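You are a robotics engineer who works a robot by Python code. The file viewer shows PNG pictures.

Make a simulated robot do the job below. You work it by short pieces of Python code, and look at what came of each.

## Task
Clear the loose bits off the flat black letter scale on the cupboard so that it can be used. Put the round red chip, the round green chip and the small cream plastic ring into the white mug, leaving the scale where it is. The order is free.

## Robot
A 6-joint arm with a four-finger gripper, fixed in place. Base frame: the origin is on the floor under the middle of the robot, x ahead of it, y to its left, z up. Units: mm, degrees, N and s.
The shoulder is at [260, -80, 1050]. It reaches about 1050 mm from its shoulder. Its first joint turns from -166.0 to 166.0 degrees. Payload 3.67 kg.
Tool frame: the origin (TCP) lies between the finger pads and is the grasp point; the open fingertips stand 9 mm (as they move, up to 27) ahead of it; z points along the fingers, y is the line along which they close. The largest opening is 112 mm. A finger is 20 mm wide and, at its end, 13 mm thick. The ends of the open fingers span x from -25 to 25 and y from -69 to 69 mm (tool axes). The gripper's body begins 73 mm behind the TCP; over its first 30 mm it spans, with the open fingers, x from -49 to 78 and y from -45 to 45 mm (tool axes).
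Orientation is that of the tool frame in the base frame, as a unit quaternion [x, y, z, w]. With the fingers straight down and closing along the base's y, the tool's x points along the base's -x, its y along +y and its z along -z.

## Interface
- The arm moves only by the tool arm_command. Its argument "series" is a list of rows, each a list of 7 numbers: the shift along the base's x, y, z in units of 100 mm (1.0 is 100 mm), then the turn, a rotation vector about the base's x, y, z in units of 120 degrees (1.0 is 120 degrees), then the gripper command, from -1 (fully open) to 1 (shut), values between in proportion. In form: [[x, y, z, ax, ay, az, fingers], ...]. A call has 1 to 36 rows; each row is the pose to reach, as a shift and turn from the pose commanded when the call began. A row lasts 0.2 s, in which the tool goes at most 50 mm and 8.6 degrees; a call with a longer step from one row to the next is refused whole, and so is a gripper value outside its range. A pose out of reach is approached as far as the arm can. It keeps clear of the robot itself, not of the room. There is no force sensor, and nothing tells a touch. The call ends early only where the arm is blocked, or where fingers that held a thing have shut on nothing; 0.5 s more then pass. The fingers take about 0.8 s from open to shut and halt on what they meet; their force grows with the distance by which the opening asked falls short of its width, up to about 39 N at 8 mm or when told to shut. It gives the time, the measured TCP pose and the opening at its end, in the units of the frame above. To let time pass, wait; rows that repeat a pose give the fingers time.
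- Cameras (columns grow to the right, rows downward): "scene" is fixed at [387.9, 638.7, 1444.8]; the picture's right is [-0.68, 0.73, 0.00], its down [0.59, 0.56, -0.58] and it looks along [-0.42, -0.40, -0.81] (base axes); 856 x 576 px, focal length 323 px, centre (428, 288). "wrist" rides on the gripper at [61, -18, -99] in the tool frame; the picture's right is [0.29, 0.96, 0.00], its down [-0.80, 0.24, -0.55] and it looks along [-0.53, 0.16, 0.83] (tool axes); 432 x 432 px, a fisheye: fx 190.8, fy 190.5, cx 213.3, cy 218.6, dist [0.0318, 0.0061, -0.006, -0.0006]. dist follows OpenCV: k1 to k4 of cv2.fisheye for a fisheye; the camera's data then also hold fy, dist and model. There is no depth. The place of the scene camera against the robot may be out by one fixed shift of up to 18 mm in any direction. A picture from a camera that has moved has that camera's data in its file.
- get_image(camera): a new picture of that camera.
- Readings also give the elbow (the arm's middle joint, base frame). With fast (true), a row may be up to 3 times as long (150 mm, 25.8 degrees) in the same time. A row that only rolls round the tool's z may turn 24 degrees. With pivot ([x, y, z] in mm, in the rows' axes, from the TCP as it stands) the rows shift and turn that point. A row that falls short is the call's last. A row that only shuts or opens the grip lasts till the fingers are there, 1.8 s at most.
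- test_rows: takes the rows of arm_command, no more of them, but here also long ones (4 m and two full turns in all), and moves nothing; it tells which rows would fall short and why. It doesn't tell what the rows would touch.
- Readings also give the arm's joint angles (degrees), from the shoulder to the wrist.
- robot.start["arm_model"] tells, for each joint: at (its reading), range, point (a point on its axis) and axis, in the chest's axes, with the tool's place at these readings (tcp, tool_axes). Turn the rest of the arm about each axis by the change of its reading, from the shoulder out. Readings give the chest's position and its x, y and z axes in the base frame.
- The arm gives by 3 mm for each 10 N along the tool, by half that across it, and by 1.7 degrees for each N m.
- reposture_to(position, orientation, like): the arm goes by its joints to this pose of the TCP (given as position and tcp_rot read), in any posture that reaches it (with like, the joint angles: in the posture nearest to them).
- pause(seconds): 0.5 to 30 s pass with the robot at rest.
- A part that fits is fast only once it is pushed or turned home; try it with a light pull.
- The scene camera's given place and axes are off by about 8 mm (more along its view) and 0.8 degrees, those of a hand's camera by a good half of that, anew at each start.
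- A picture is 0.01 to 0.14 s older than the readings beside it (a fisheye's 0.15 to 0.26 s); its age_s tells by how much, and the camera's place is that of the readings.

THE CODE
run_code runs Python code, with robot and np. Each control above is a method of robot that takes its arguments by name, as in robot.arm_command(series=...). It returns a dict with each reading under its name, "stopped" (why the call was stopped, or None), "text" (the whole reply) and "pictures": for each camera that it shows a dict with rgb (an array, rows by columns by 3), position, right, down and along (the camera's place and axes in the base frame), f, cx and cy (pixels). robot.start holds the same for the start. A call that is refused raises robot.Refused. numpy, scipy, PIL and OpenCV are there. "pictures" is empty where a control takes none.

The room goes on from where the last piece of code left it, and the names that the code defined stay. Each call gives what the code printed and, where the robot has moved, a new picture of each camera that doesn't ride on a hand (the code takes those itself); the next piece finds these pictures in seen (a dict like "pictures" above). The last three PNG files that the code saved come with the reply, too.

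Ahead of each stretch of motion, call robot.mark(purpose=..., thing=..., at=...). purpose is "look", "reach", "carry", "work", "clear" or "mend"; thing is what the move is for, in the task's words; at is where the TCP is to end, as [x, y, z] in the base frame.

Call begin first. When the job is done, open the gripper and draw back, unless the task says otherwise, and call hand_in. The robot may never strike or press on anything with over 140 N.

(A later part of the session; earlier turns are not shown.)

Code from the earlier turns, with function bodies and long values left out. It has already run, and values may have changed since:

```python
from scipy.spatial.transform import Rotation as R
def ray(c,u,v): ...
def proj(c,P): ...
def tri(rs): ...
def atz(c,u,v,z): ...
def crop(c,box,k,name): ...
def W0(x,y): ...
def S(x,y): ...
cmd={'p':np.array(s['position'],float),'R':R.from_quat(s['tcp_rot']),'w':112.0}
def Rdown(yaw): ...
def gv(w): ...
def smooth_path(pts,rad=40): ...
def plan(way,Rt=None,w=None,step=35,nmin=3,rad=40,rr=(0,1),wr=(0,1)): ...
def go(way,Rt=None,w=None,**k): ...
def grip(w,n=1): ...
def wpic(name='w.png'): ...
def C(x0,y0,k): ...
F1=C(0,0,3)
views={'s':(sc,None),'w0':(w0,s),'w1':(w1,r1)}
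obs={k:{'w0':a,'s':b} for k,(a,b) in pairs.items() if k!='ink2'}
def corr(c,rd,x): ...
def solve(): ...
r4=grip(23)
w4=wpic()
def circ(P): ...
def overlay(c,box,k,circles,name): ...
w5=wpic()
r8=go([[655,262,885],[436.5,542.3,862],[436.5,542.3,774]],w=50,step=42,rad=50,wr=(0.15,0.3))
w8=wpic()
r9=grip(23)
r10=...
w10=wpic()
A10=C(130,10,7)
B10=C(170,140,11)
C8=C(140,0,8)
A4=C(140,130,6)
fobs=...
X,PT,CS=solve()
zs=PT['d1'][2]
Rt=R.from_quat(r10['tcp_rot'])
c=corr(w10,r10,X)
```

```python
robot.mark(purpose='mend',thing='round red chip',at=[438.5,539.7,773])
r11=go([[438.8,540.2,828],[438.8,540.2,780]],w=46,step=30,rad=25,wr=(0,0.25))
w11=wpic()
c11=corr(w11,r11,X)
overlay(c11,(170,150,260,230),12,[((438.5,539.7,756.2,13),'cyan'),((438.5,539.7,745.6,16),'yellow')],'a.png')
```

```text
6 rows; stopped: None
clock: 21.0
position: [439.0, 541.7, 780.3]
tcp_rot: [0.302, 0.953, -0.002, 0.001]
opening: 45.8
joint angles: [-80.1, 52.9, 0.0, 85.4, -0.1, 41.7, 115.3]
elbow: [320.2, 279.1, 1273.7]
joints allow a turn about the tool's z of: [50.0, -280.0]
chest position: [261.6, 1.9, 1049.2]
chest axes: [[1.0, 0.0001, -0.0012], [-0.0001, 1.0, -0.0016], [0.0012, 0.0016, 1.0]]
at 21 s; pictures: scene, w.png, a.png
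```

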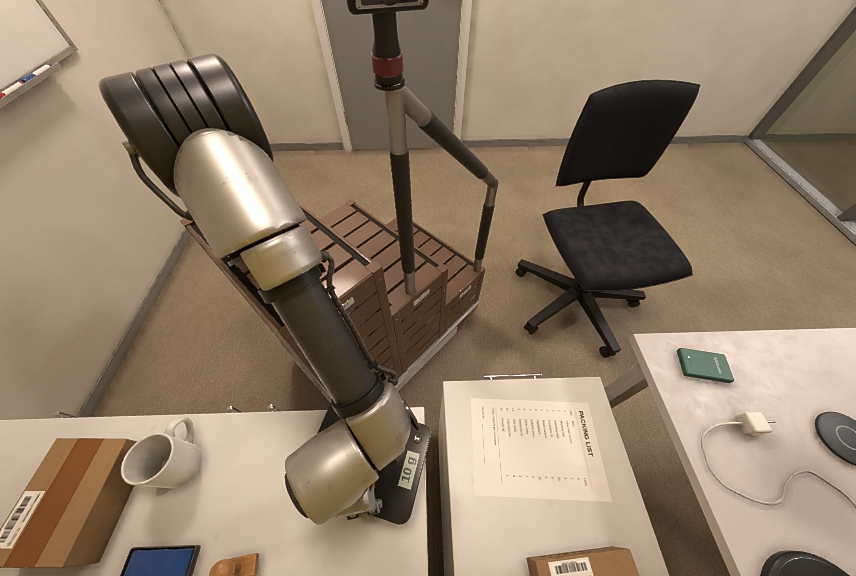

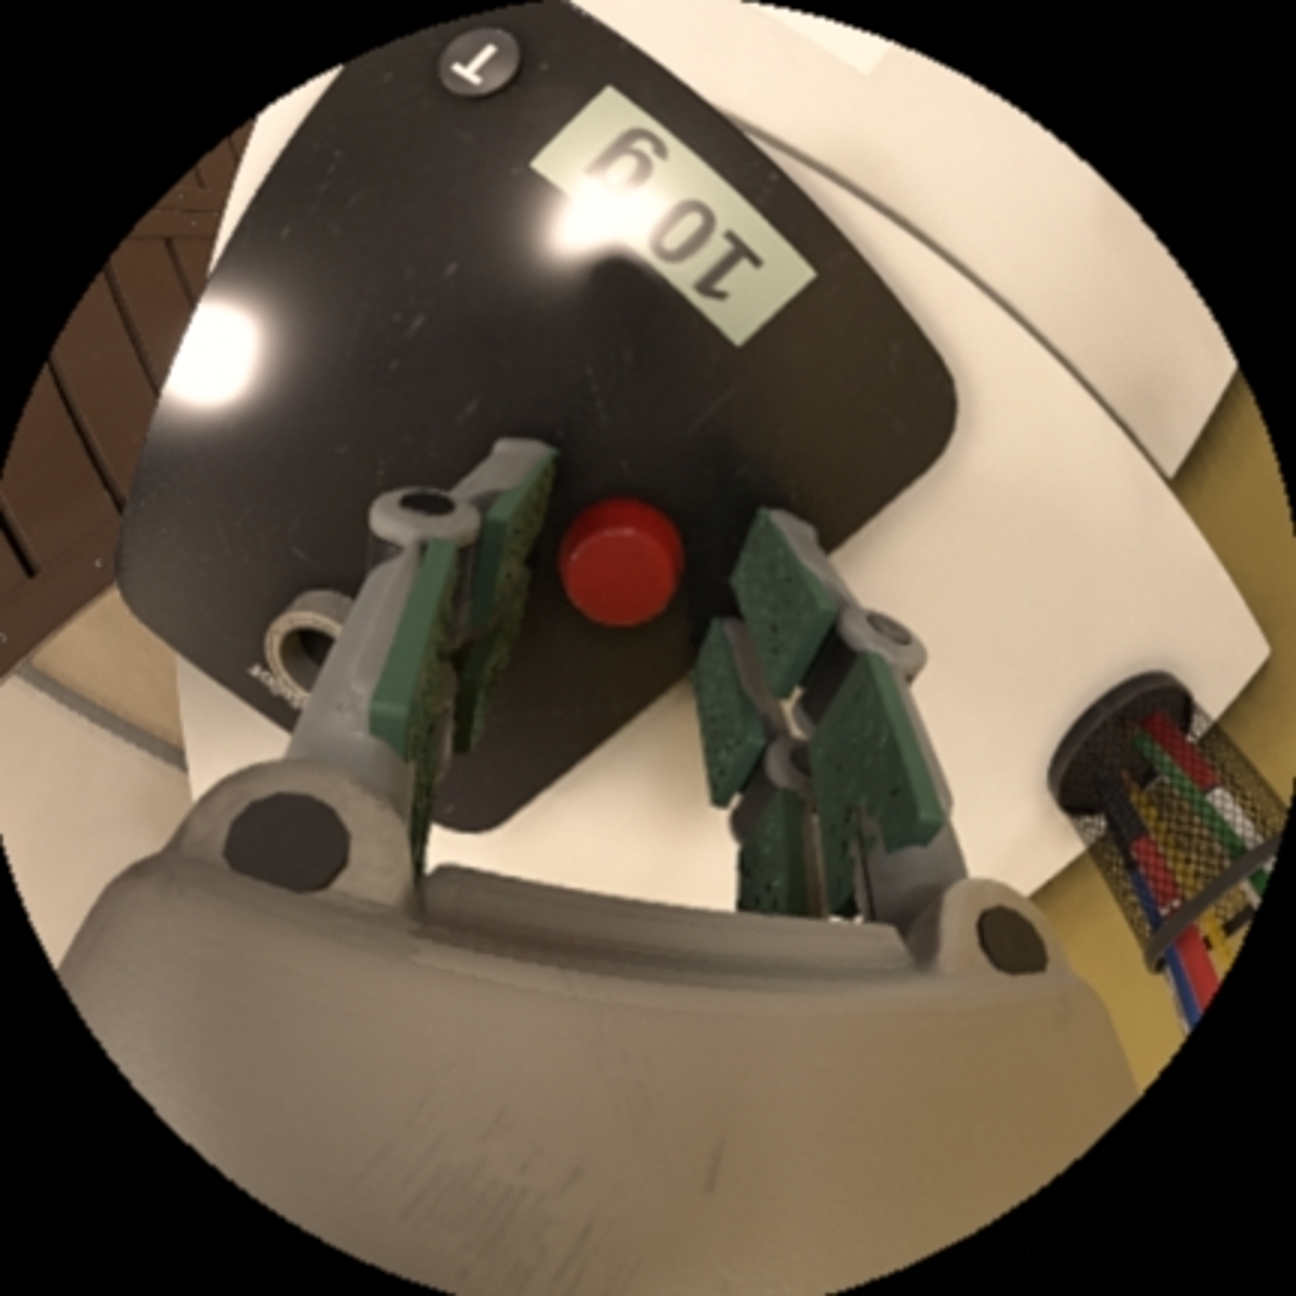

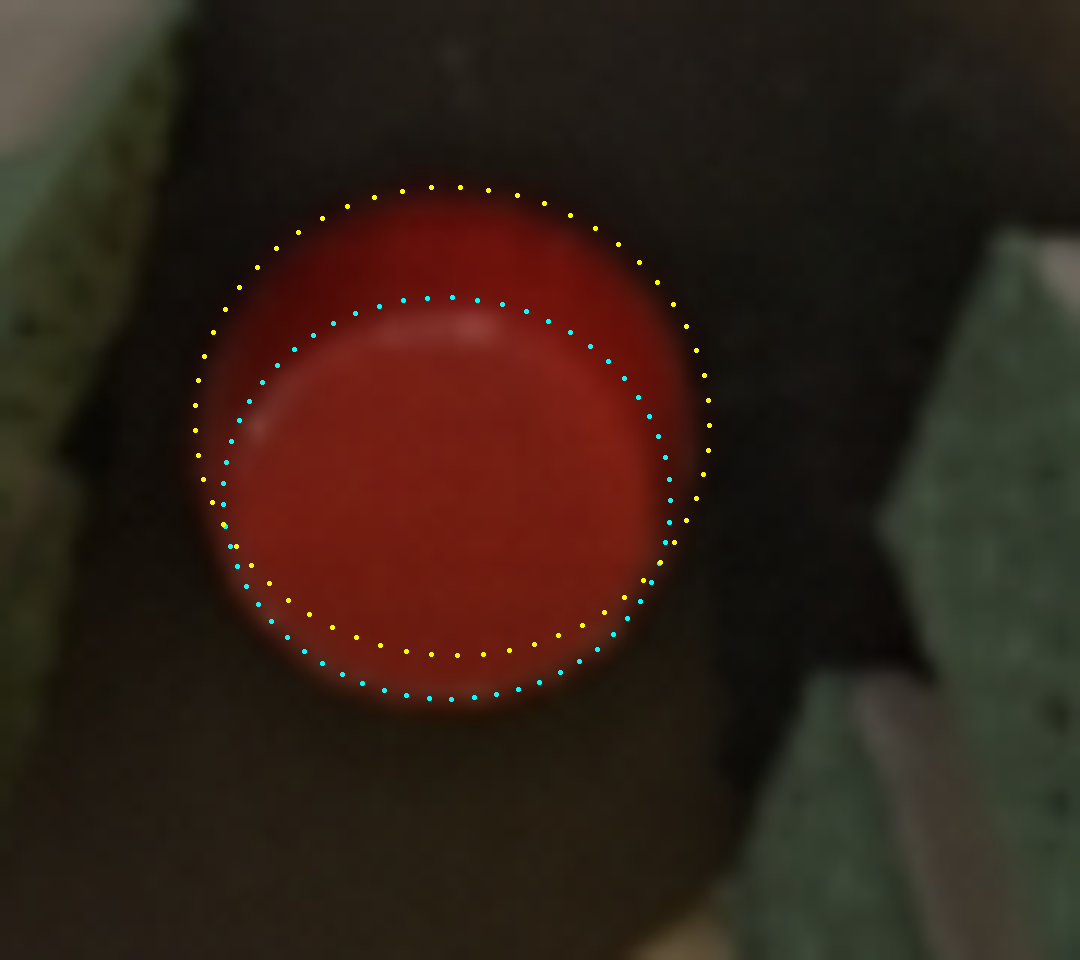

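```python
r12=go([cmd['p']+np.array([-0.3,-2.2,-7.2])],nmin=2)
r13=grip(23)
w13=wpic()
crop(w13,(170,150,260,230),12,'a.png')
```

```text
2 rows; stopped: None
clock: 21.8
position: [438.4, 539.6, 774.7]
tcp_rot: [0.301, 0.954, -0.001, -0.001]
opening: 45.8
joint angles: [-80.1, 53.2, 0.0, 86.1, -0.1, 40.6, 115.3]
elbow: [322.5, 280.7, 1273.6]
joints allow a turn about the tool's z of: [50.0, -280.0]
chest position: [261.6, 1.8, 1049.3]
chest axes: [[1.0, 0.0, -0.0011], [0.0, 1.0, -0.0014], [0.0011, 0.0014, 1.0]]
stopped: None
clock: 22.8
position: [438.6, 540.1, 775.2]
tcp_rot: [0.301, 0.954, -0.001, -0.001]
opening: 26.9
joint angles: [-80.1, 53.2, 0.0, 86.0, -0.1, 40.7, 115.3]
elbow: [322.5, 280.7, 1273.6]
joints allow a turn about the tool's z of: [50.0, -280.0]
chest position: [261.6, 1.8, 1049.2]
chest axes: [[1.0, 0.0, -0.0012], [0.0, 1.0, -0.0014], [0.0012, 0.0014, 1.0]]
at 23 s; pictures: scene, w.png, a.png
```

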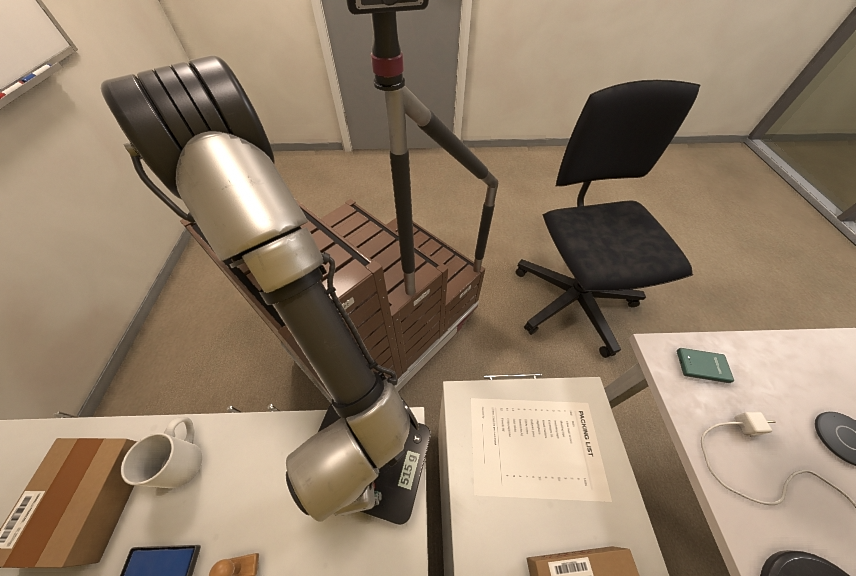

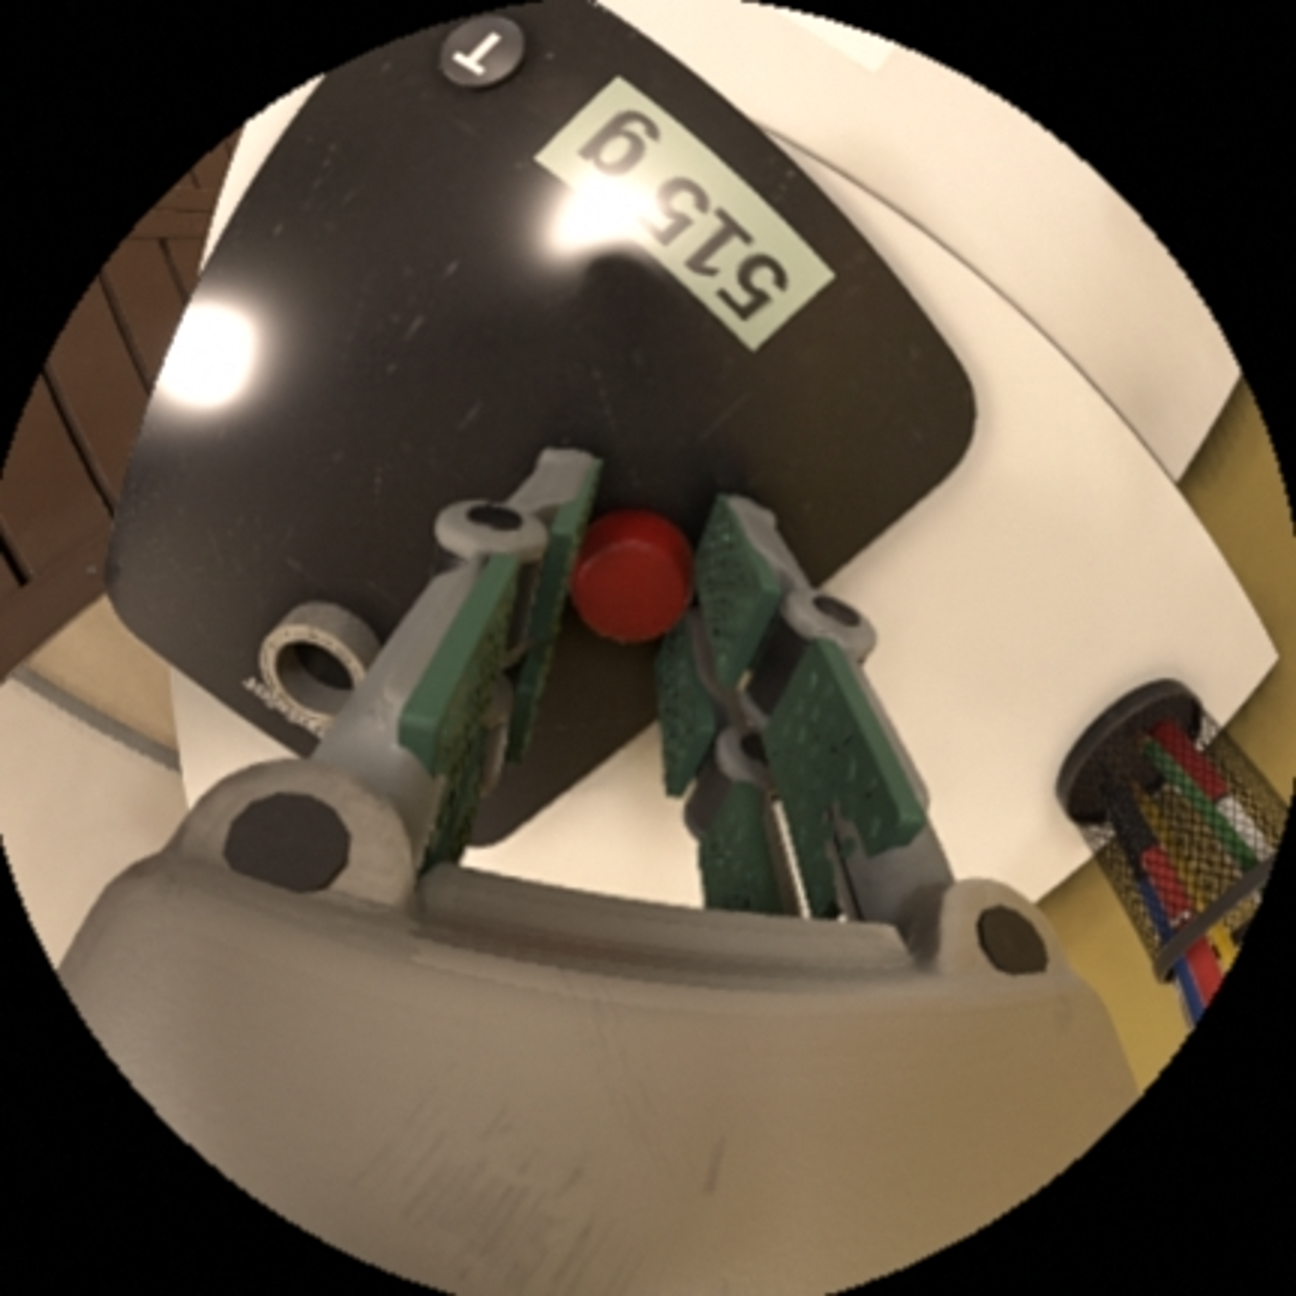

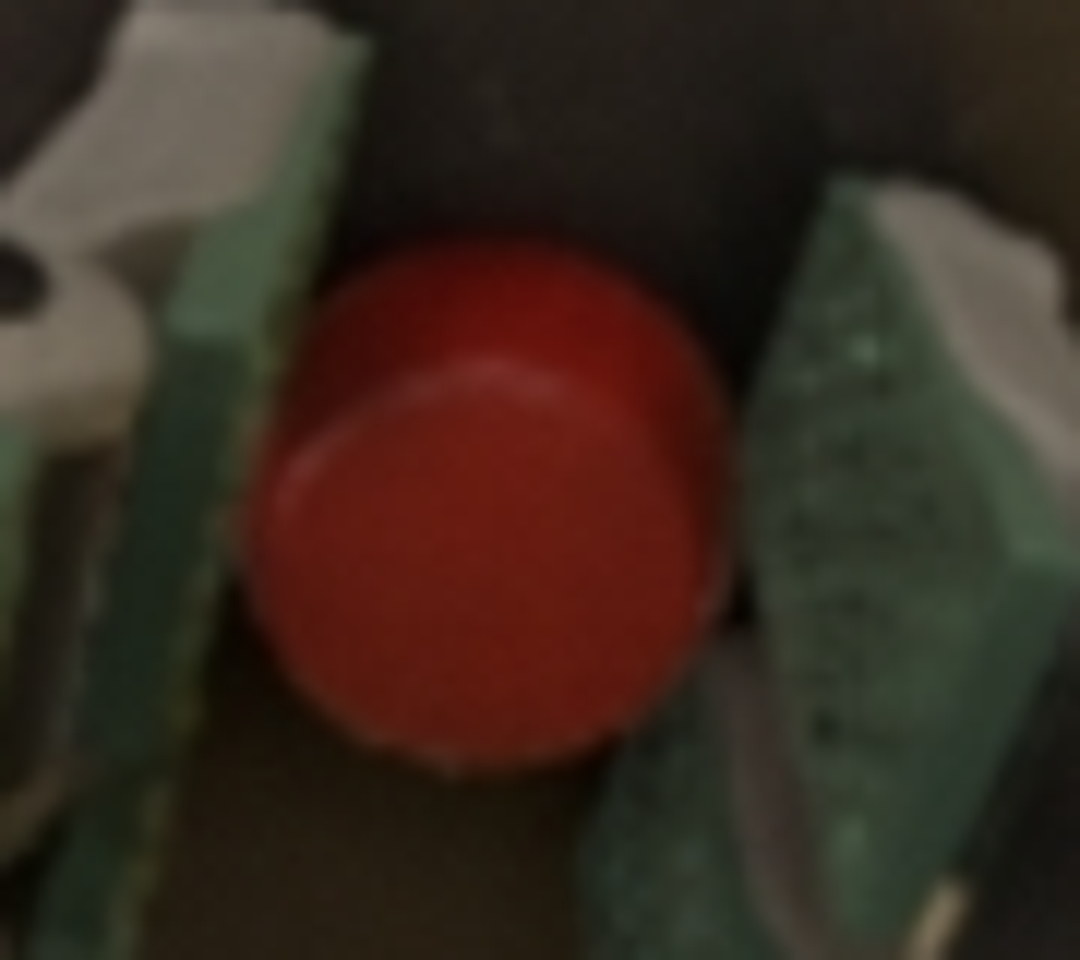

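```python
robot.mark(purpose='carry',thing='round red chip',at=[662,250,853])
r14=go([cmd['p']+np.array([0,0,25])],nmin=4)
w14=wpic()
crop(w14,(170,150,260,230),12,'a.png')
crop(w5,(170,150,260,230),12,'b.png')
```

```text
4 rows; stopped: None
clock: 24.1
position: [437.2, 537.9, 797.3]
tcp_rot: [0.301, 0.954, -0.002, -0.001]
opening: 26.9
joint angles: [-80.2, 50.9, 0.0, 86.4, 0.0, 42.7, 115.3]
elbow: [321.3, 270.5, 1285.5]
joints allow a turn about the tool's z of: [50.0, -280.0]
chest position: [261.6, 1.9, 1049.2]
chest axes: [[1.0, 0.0, -0.0012], [0.0, 1.0, -0.0015], [0.0012, 0.0015, 1.0]]
at 24 s; pictures: scene, w.png, a.png, b.png
```

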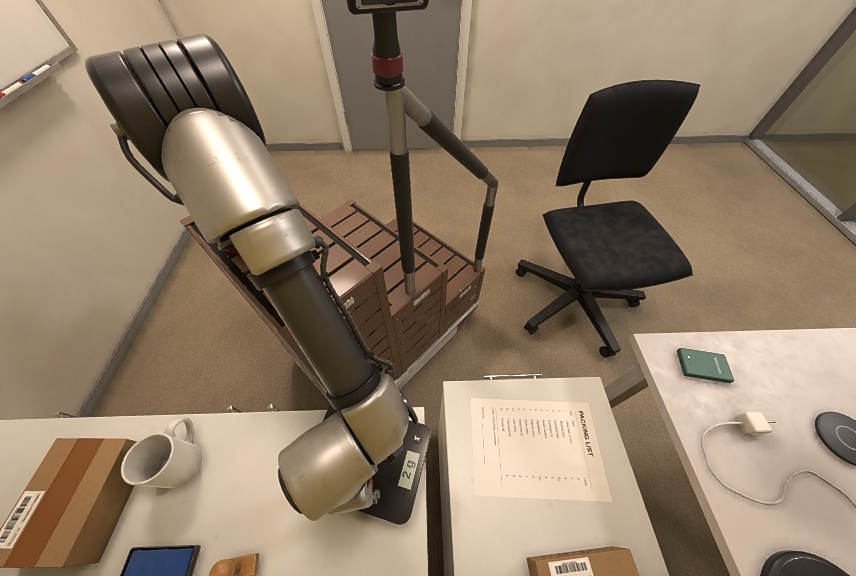

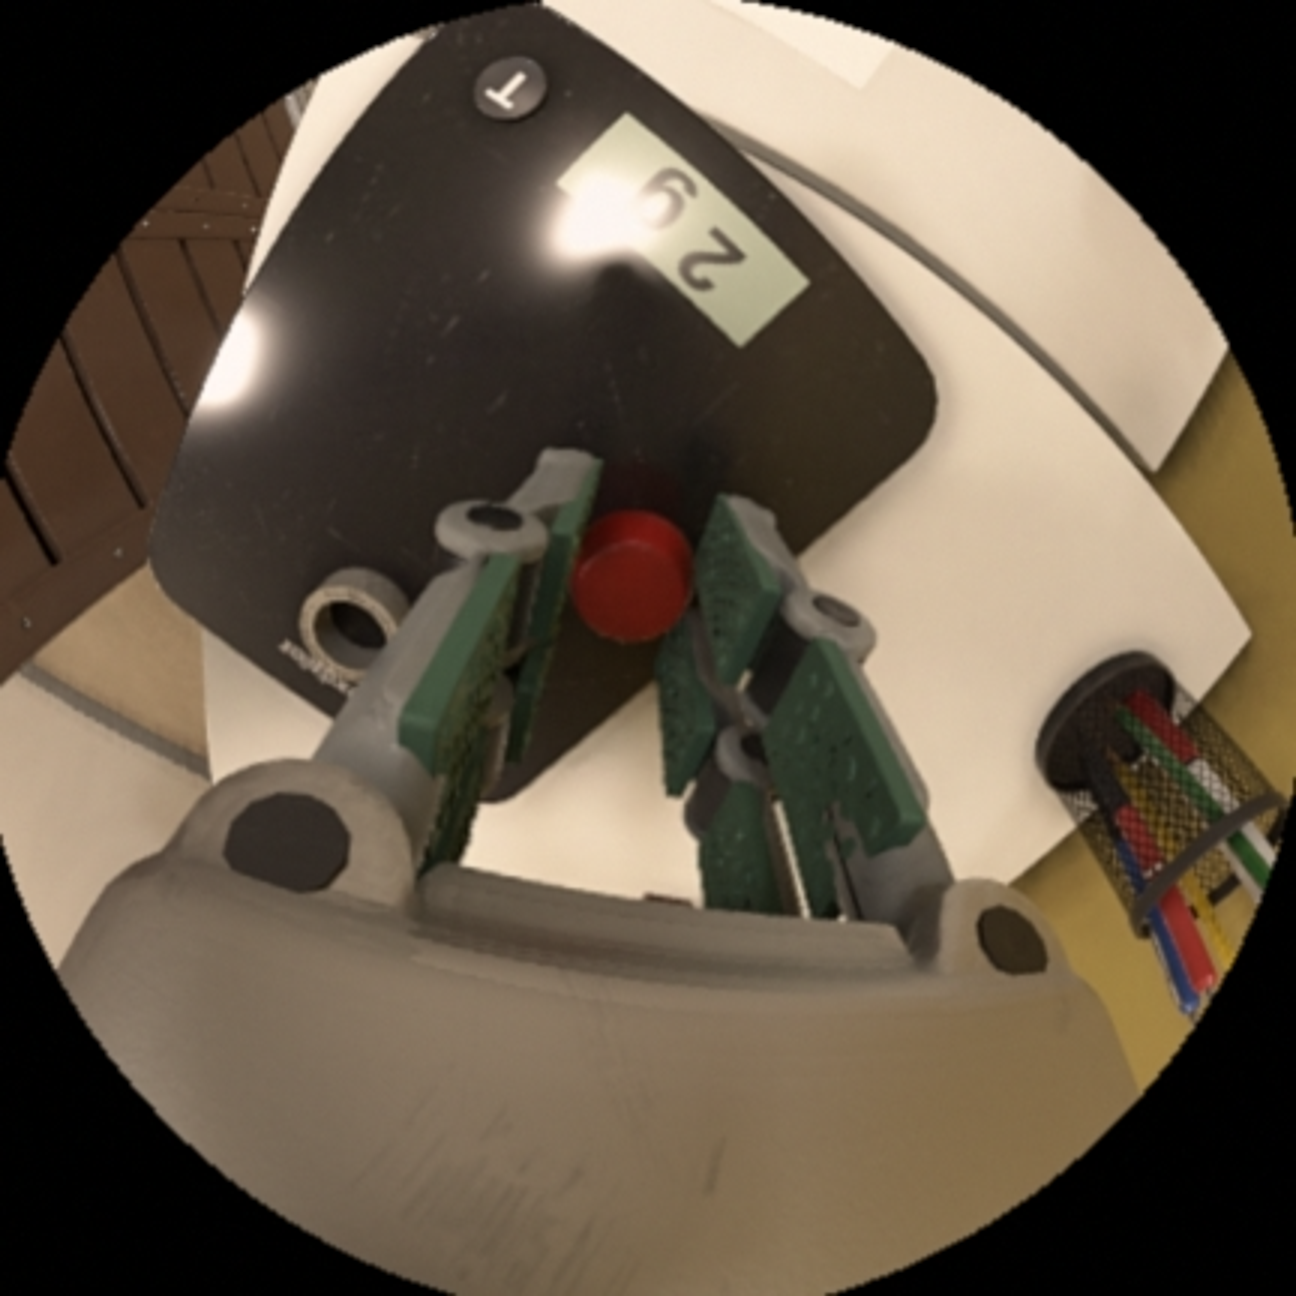

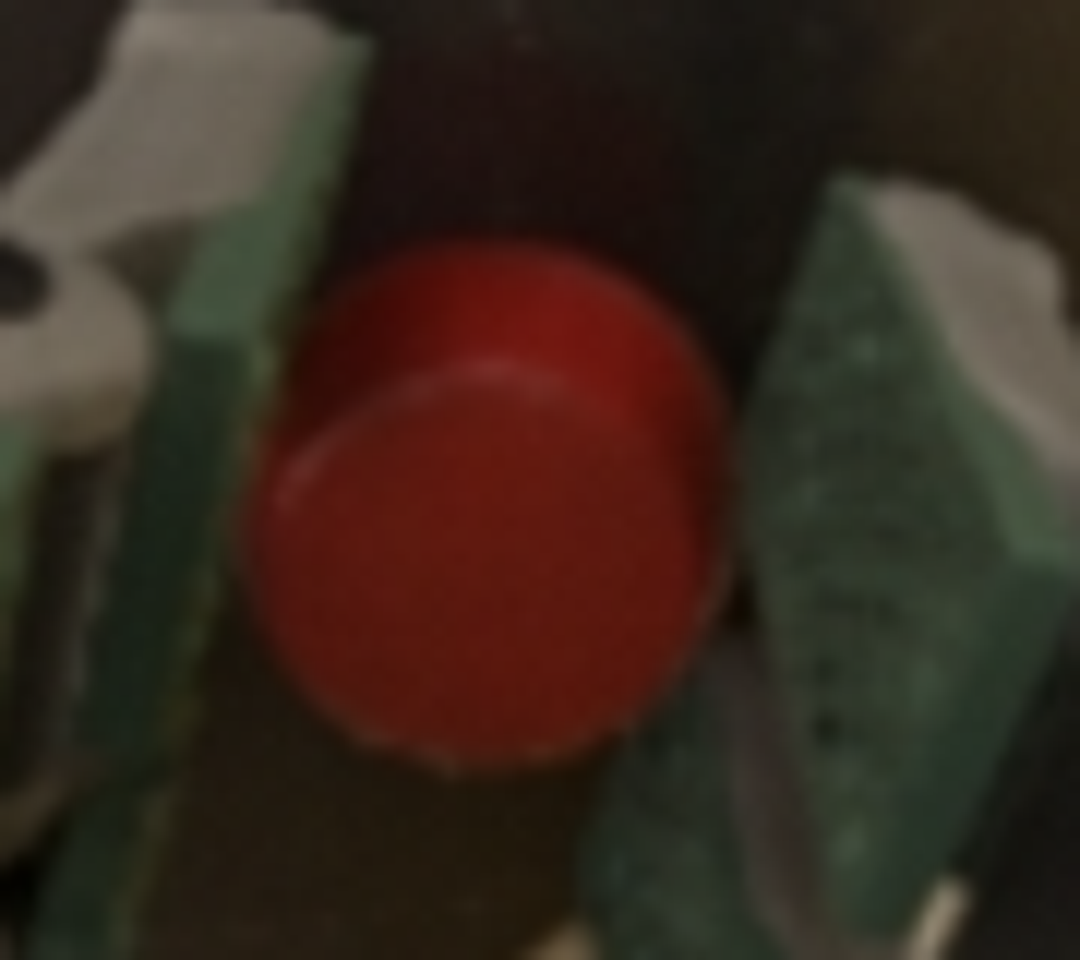

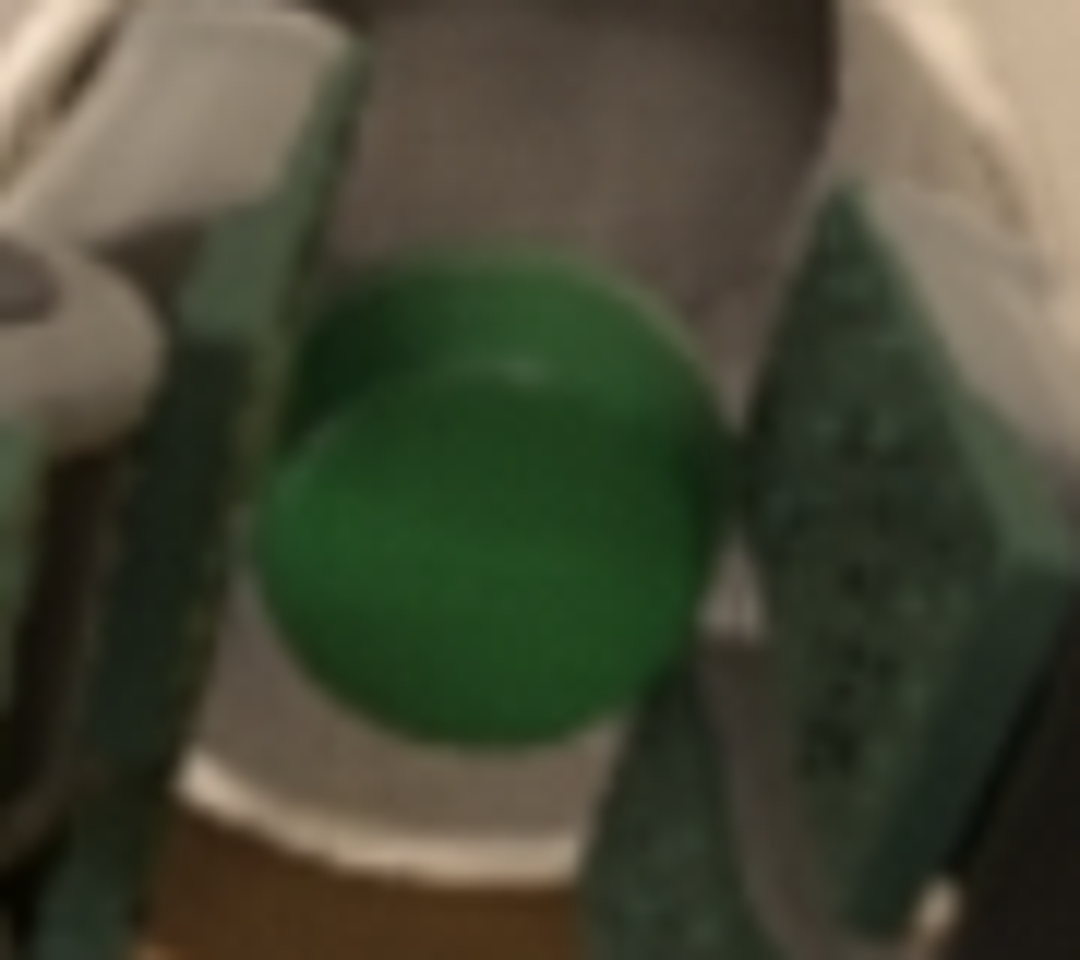

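```python
MUG=[662.5,250,854.5]
robot.mark(purpose='carry',thing='round red chip',at=MUG)
r15=go([[475,493,858],[650,266,888],MUG],step=38,rad=45)
if r15['stopped'] is None and r15['opening']>25 and np.linalg.norm(np.array(r15['position'])-MUG)<7:
    robot.mark(purpose='clear',thing='round red chip',at=MUG)
    r16=grip(42)
w16=wpic()
```

```text
16 rows; stopped: None
clock: 27.6
position: [662.8, 250.0, 856.2]
tcp_rot: [0.301, 0.954, -0.001, -0.002]
opening: 26.9
joint angles: [-47.1, 33.7, 0.0, 111.9, 0.0, 34.4, 82.2]
elbow: [442.7, 121.1, 1380.6]
joints allow a turn about the tool's z of: [90.0, -250.0]
chest position: [261.5, 1.3, 1048.1]
chest axes: [[1.0, -0.0001, -0.0015], [0.0001, 1.0, -0.0007], [0.0015, 0.0007, 1.0]]
stopped: None
clock: 28.4
position: [661.5, 250.8, 855.7]
tcp_rot: [0.301, 0.954, -0.001, -0.002]
opening: 42.5
joint angles: [-47.0, 33.7, 0.0, 111.8, 0.0, 34.6, 82.2]
elbow: [440.5, 113.5, 1381.2]
joints allow a turn about the tool's z of: [90.0, -250.0]
chest position: [261.5, 1.3, 1048.1]
chest axes: [[1.0, 0.0, -0.0015], [0.0, 1.0, -0.0007], [0.0015, 0.0007, 1.0]]
at 29 s; pictures: scene, w.png
```

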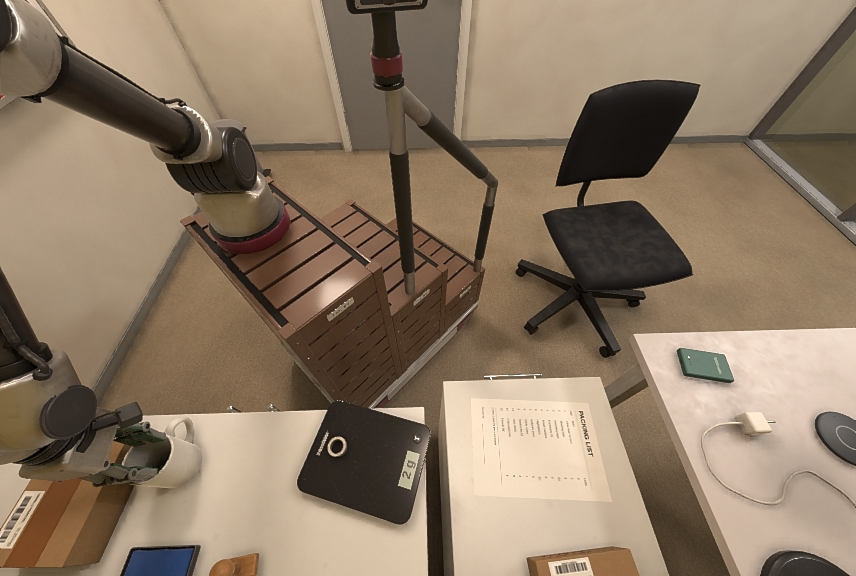

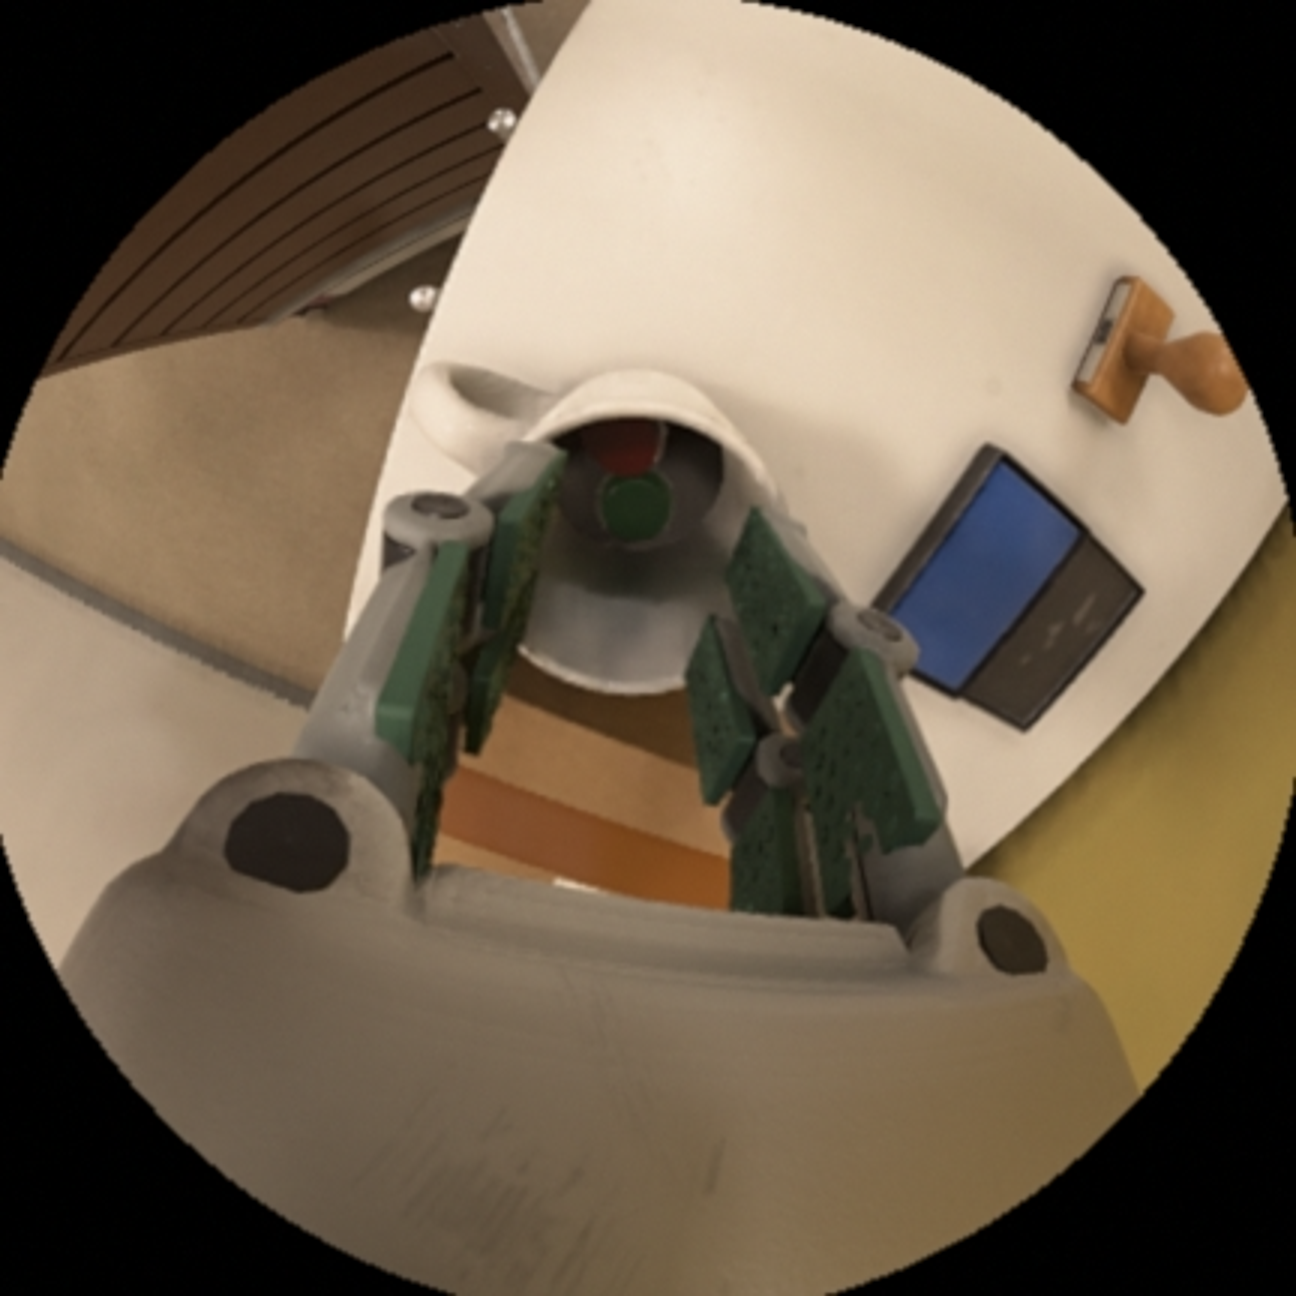

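```python
robot.mark(purpose='reach',thing='small cream plastic ring',at=[434,449,775.5])
r17=go([[654,258,885],[434.2,448.8,858],[434.2,448.8,775.0]],w=54,step=42,rad=50,wr=(0.15,0.3))
w17=wpic()
c17=corr(w17,r17,X)
overlay(c17,(160,140,270,240),10,[((*r17['position'][:2],756.2,18),'cyan'),((*r17['position'][:2],745.6,18),'yellow')],'a.png')
```

```text
14 rows; stopped: None
clock: 31.7
position: [434.7, 447.6, 776.0]
tcp_rot: [0.302, 0.953, -0.001, 0.0]
opening: 53.2
joint angles: [-78.9, 45.2, 0.0, 104.9, -0.1, 30.0, 114.2]
elbow: [323.7, 242.8, 1320.3]
joints allow a turn about the tool's z of: [60.0, -280.0]
chest position: [262.6, 1.3, 1048.1]
chest axes: [[1.0, 0.0001, -0.0012], [-0.0001, 1.0, -0.0013], [0.0012, 0.0013, 1.0]]
at 32 s; pictures: scene, w.png, a.png
```

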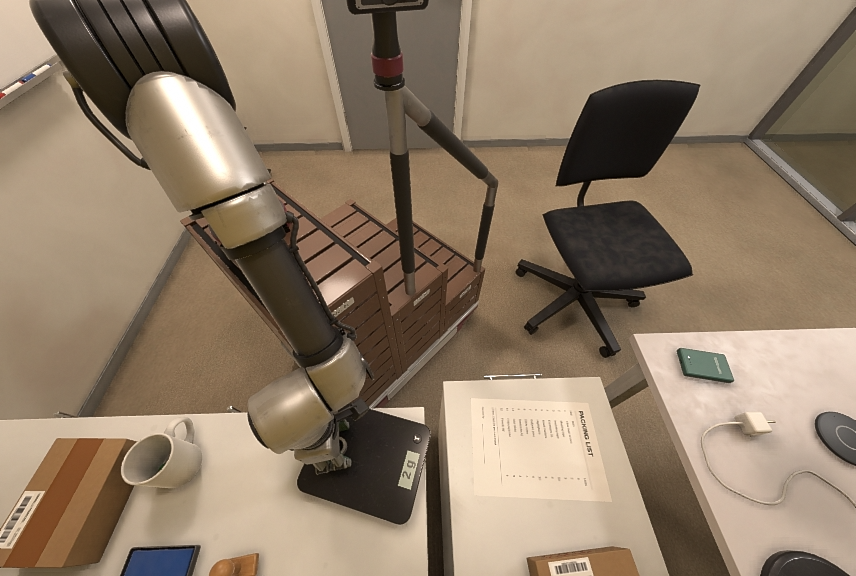

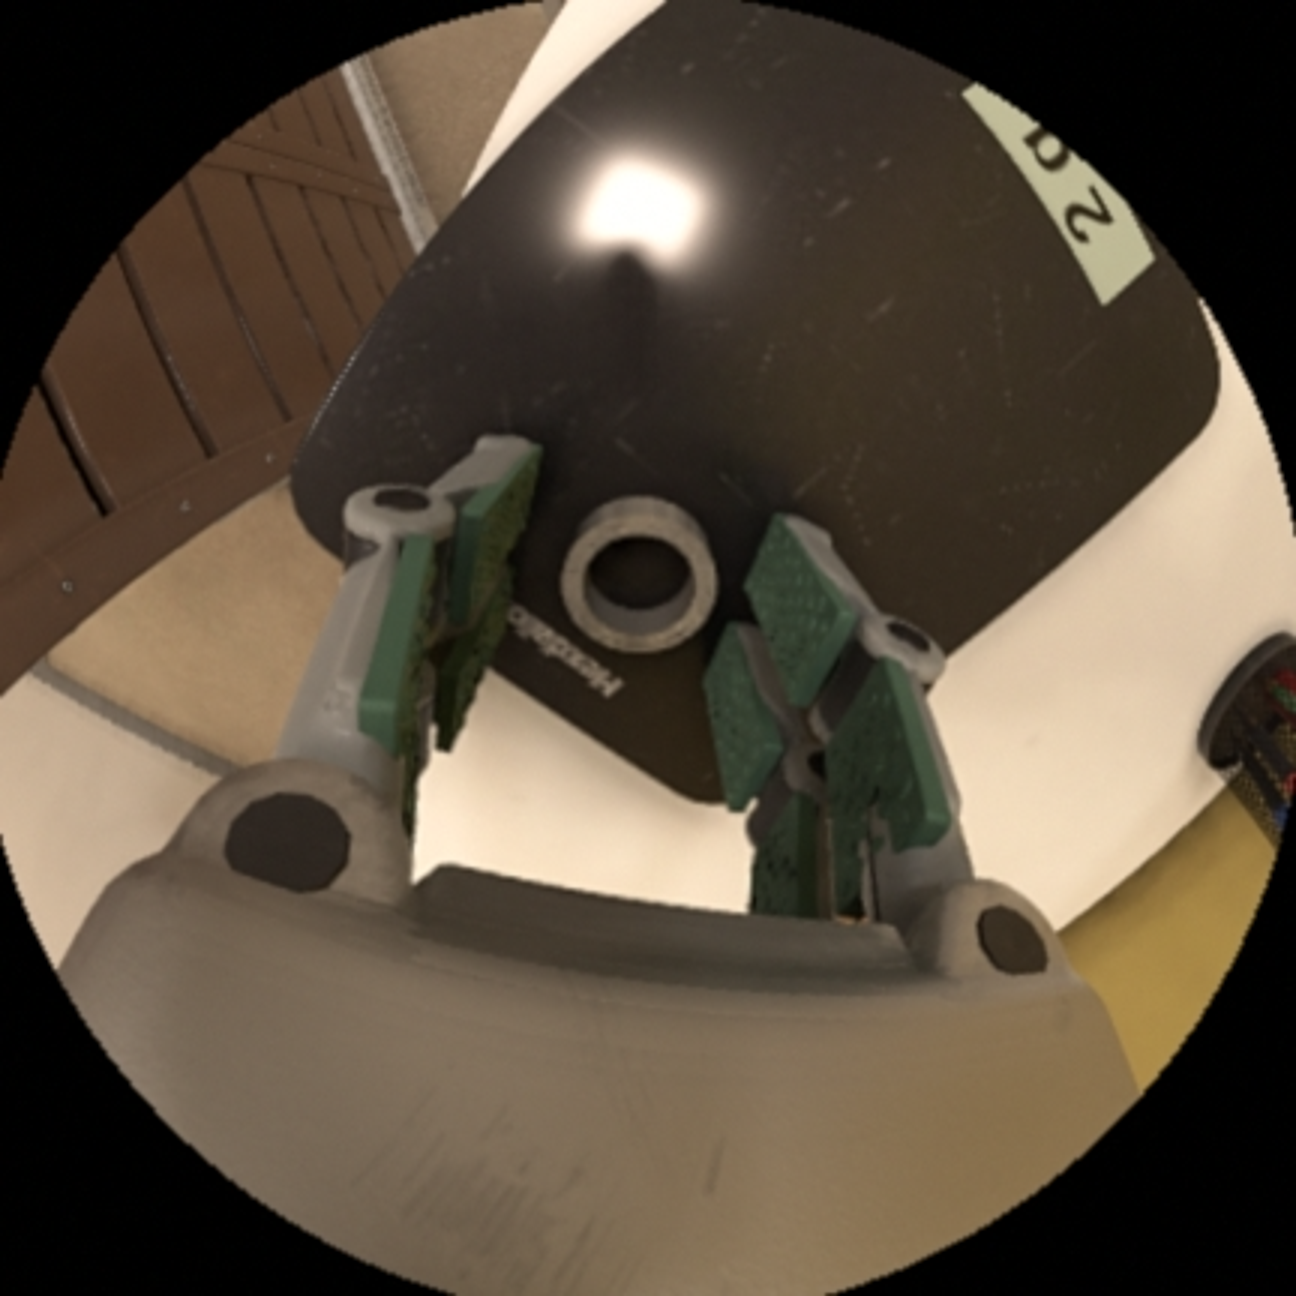

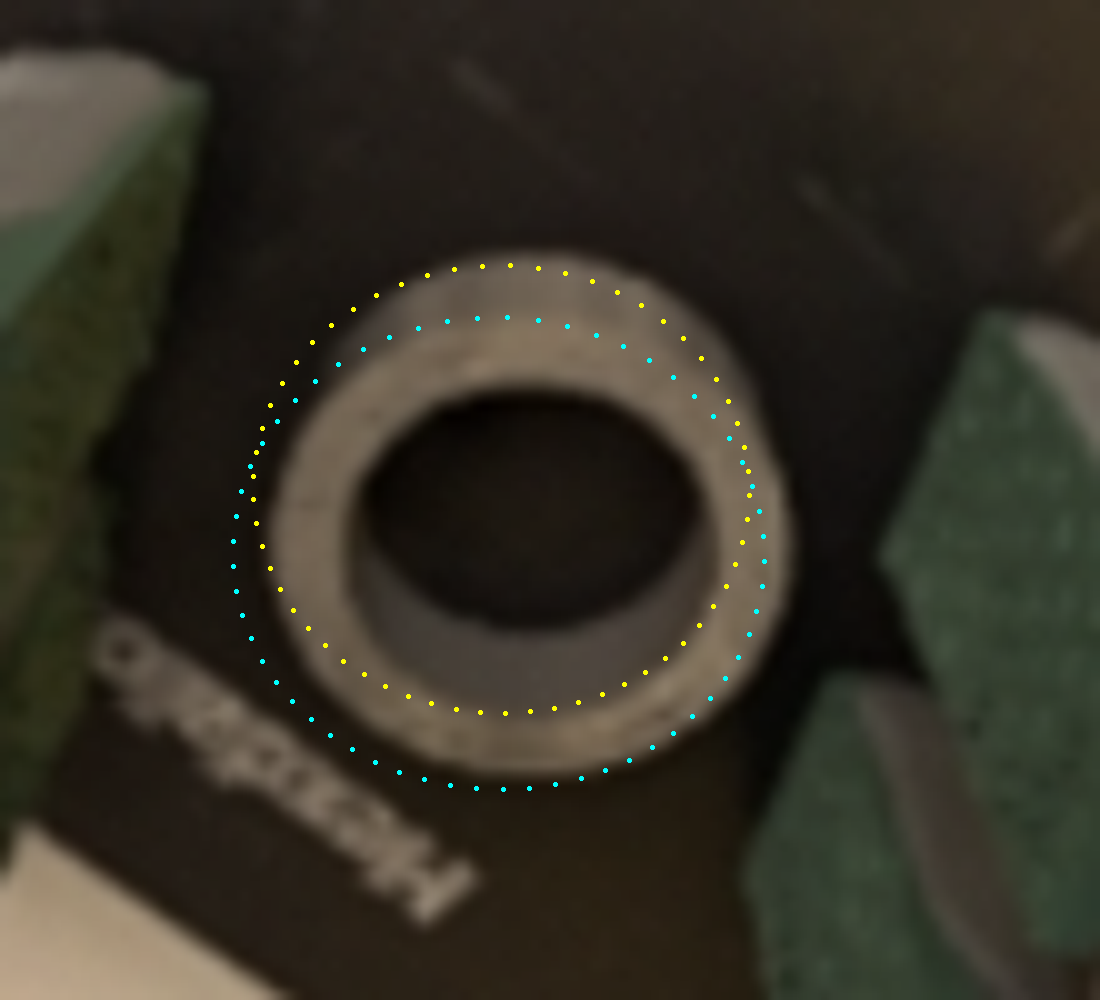

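```python
r18=grip(29)
w18=wpic()
```

```text
stopped: None
clock: 32.9
position: [434.8, 447.4, 775.7]
tcp_rot: [0.302, 0.953, 0.001, 0.001]
opening: 33.4
joint angles: [-79.0, 45.1, 0.0, 105.2, -0.5, 29.5, 114.6]
elbow: [321.8, 243.8, 1322.1]
joints allow a turn about the tool's z of: [60.0, -280.0]
chest position: [262.6, 1.2, 1048.1]
chest axes: [[1.0, 0.0, -0.0012], [0.0, 1.0, -0.0013], [0.0012, 0.0013, 1.0]]
at 33 s; pictures: scene, w.png
```

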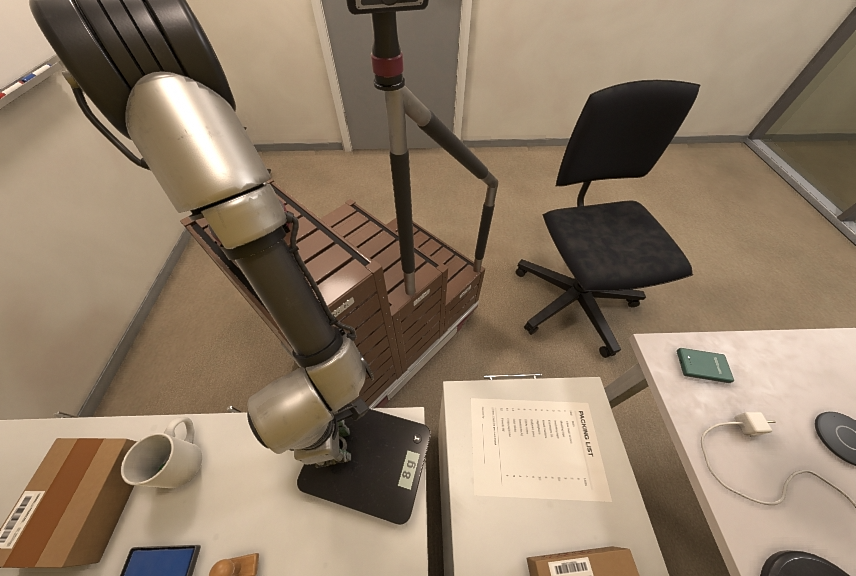

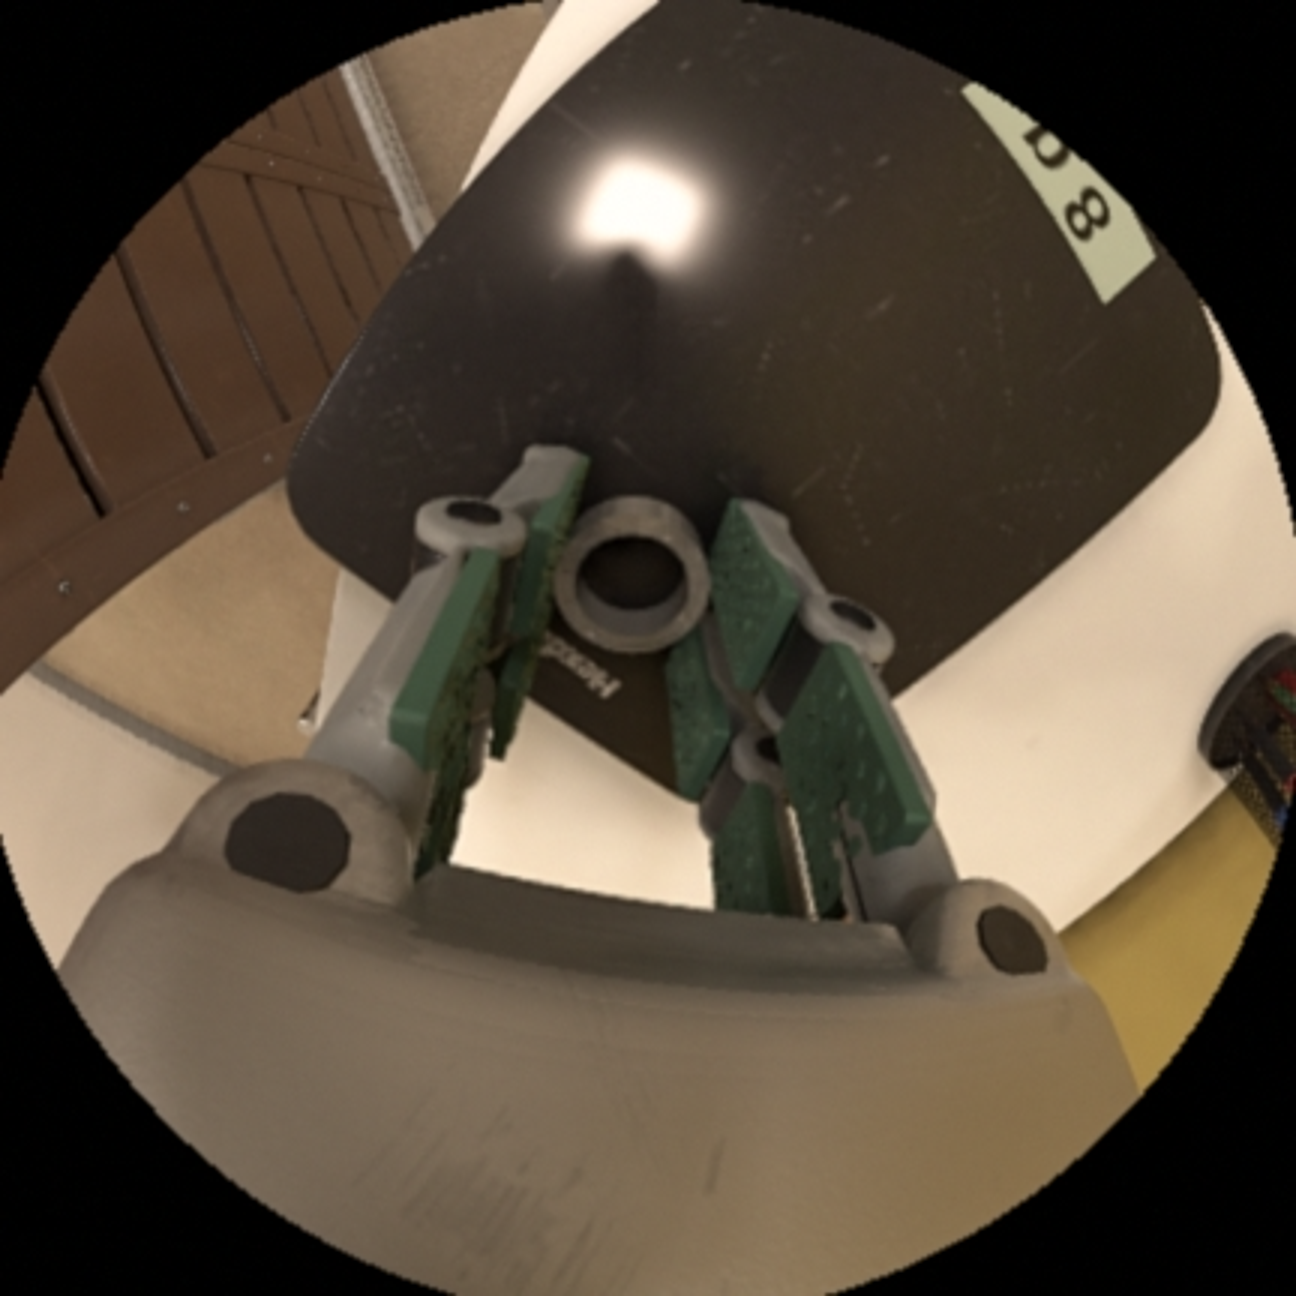

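```python
robot.mark(purpose='carry',thing='small cream plastic ring',at=MUG)
r19=go([[434.2,448.8,858],[648,263,888],MUG],step=35,rad=50)
if r19['stopped'] is None and r19['opening']>31 and np.linalg.norm(np.array(r19['position'])-MUG)<7:
    robot.mark(purpose='clear',thing='small cream plastic ring',at=MUG)
    r20=grip(48)
w20=wpic()
```

```text
17 rows; stopped: None
clock: 36.8
position: [662.5, 250.1, 855.7]
tcp_rot: [0.302, 0.953, 0.002, 0.0]
opening: 33.4
joint angles: [-46.9, 33.6, 0.0, 111.9, 0.1, 34.4, 82.1]
elbow: [442.2, 115.4, 1380.1]
joints allow a turn about the tool's z of: [90.0, -250.0]
chest position: [261.4, -0.5, 1047.4]
chest axes: [[1.0, -0.0001, -0.0015], [0.0001, 1.0, -0.0007], [0.0015, 0.0007, 1.0]]
stopped: None
clock: 37.5
position: [663.4, 248.5, 855.1]
tcp_rot: [0.302, 0.953, 0.001, 0.0]
opening: 48.3
joint angles: [-46.9, 33.6, 0.0, 111.8, 0.1, 34.6, 82.0]
elbow: [442.2, 115.4, 1380.1]
joints allow a turn about the tool's z of: [90.0, -250.0]
chest position: [261.4, -0.5, 1047.4]
chest axes: [[1.0, 0.0, -0.0015], [0.0, 1.0, -0.0007], [0.0015, 0.0007, 1.0]]
at 38 s; pictures: scene, w.png
```

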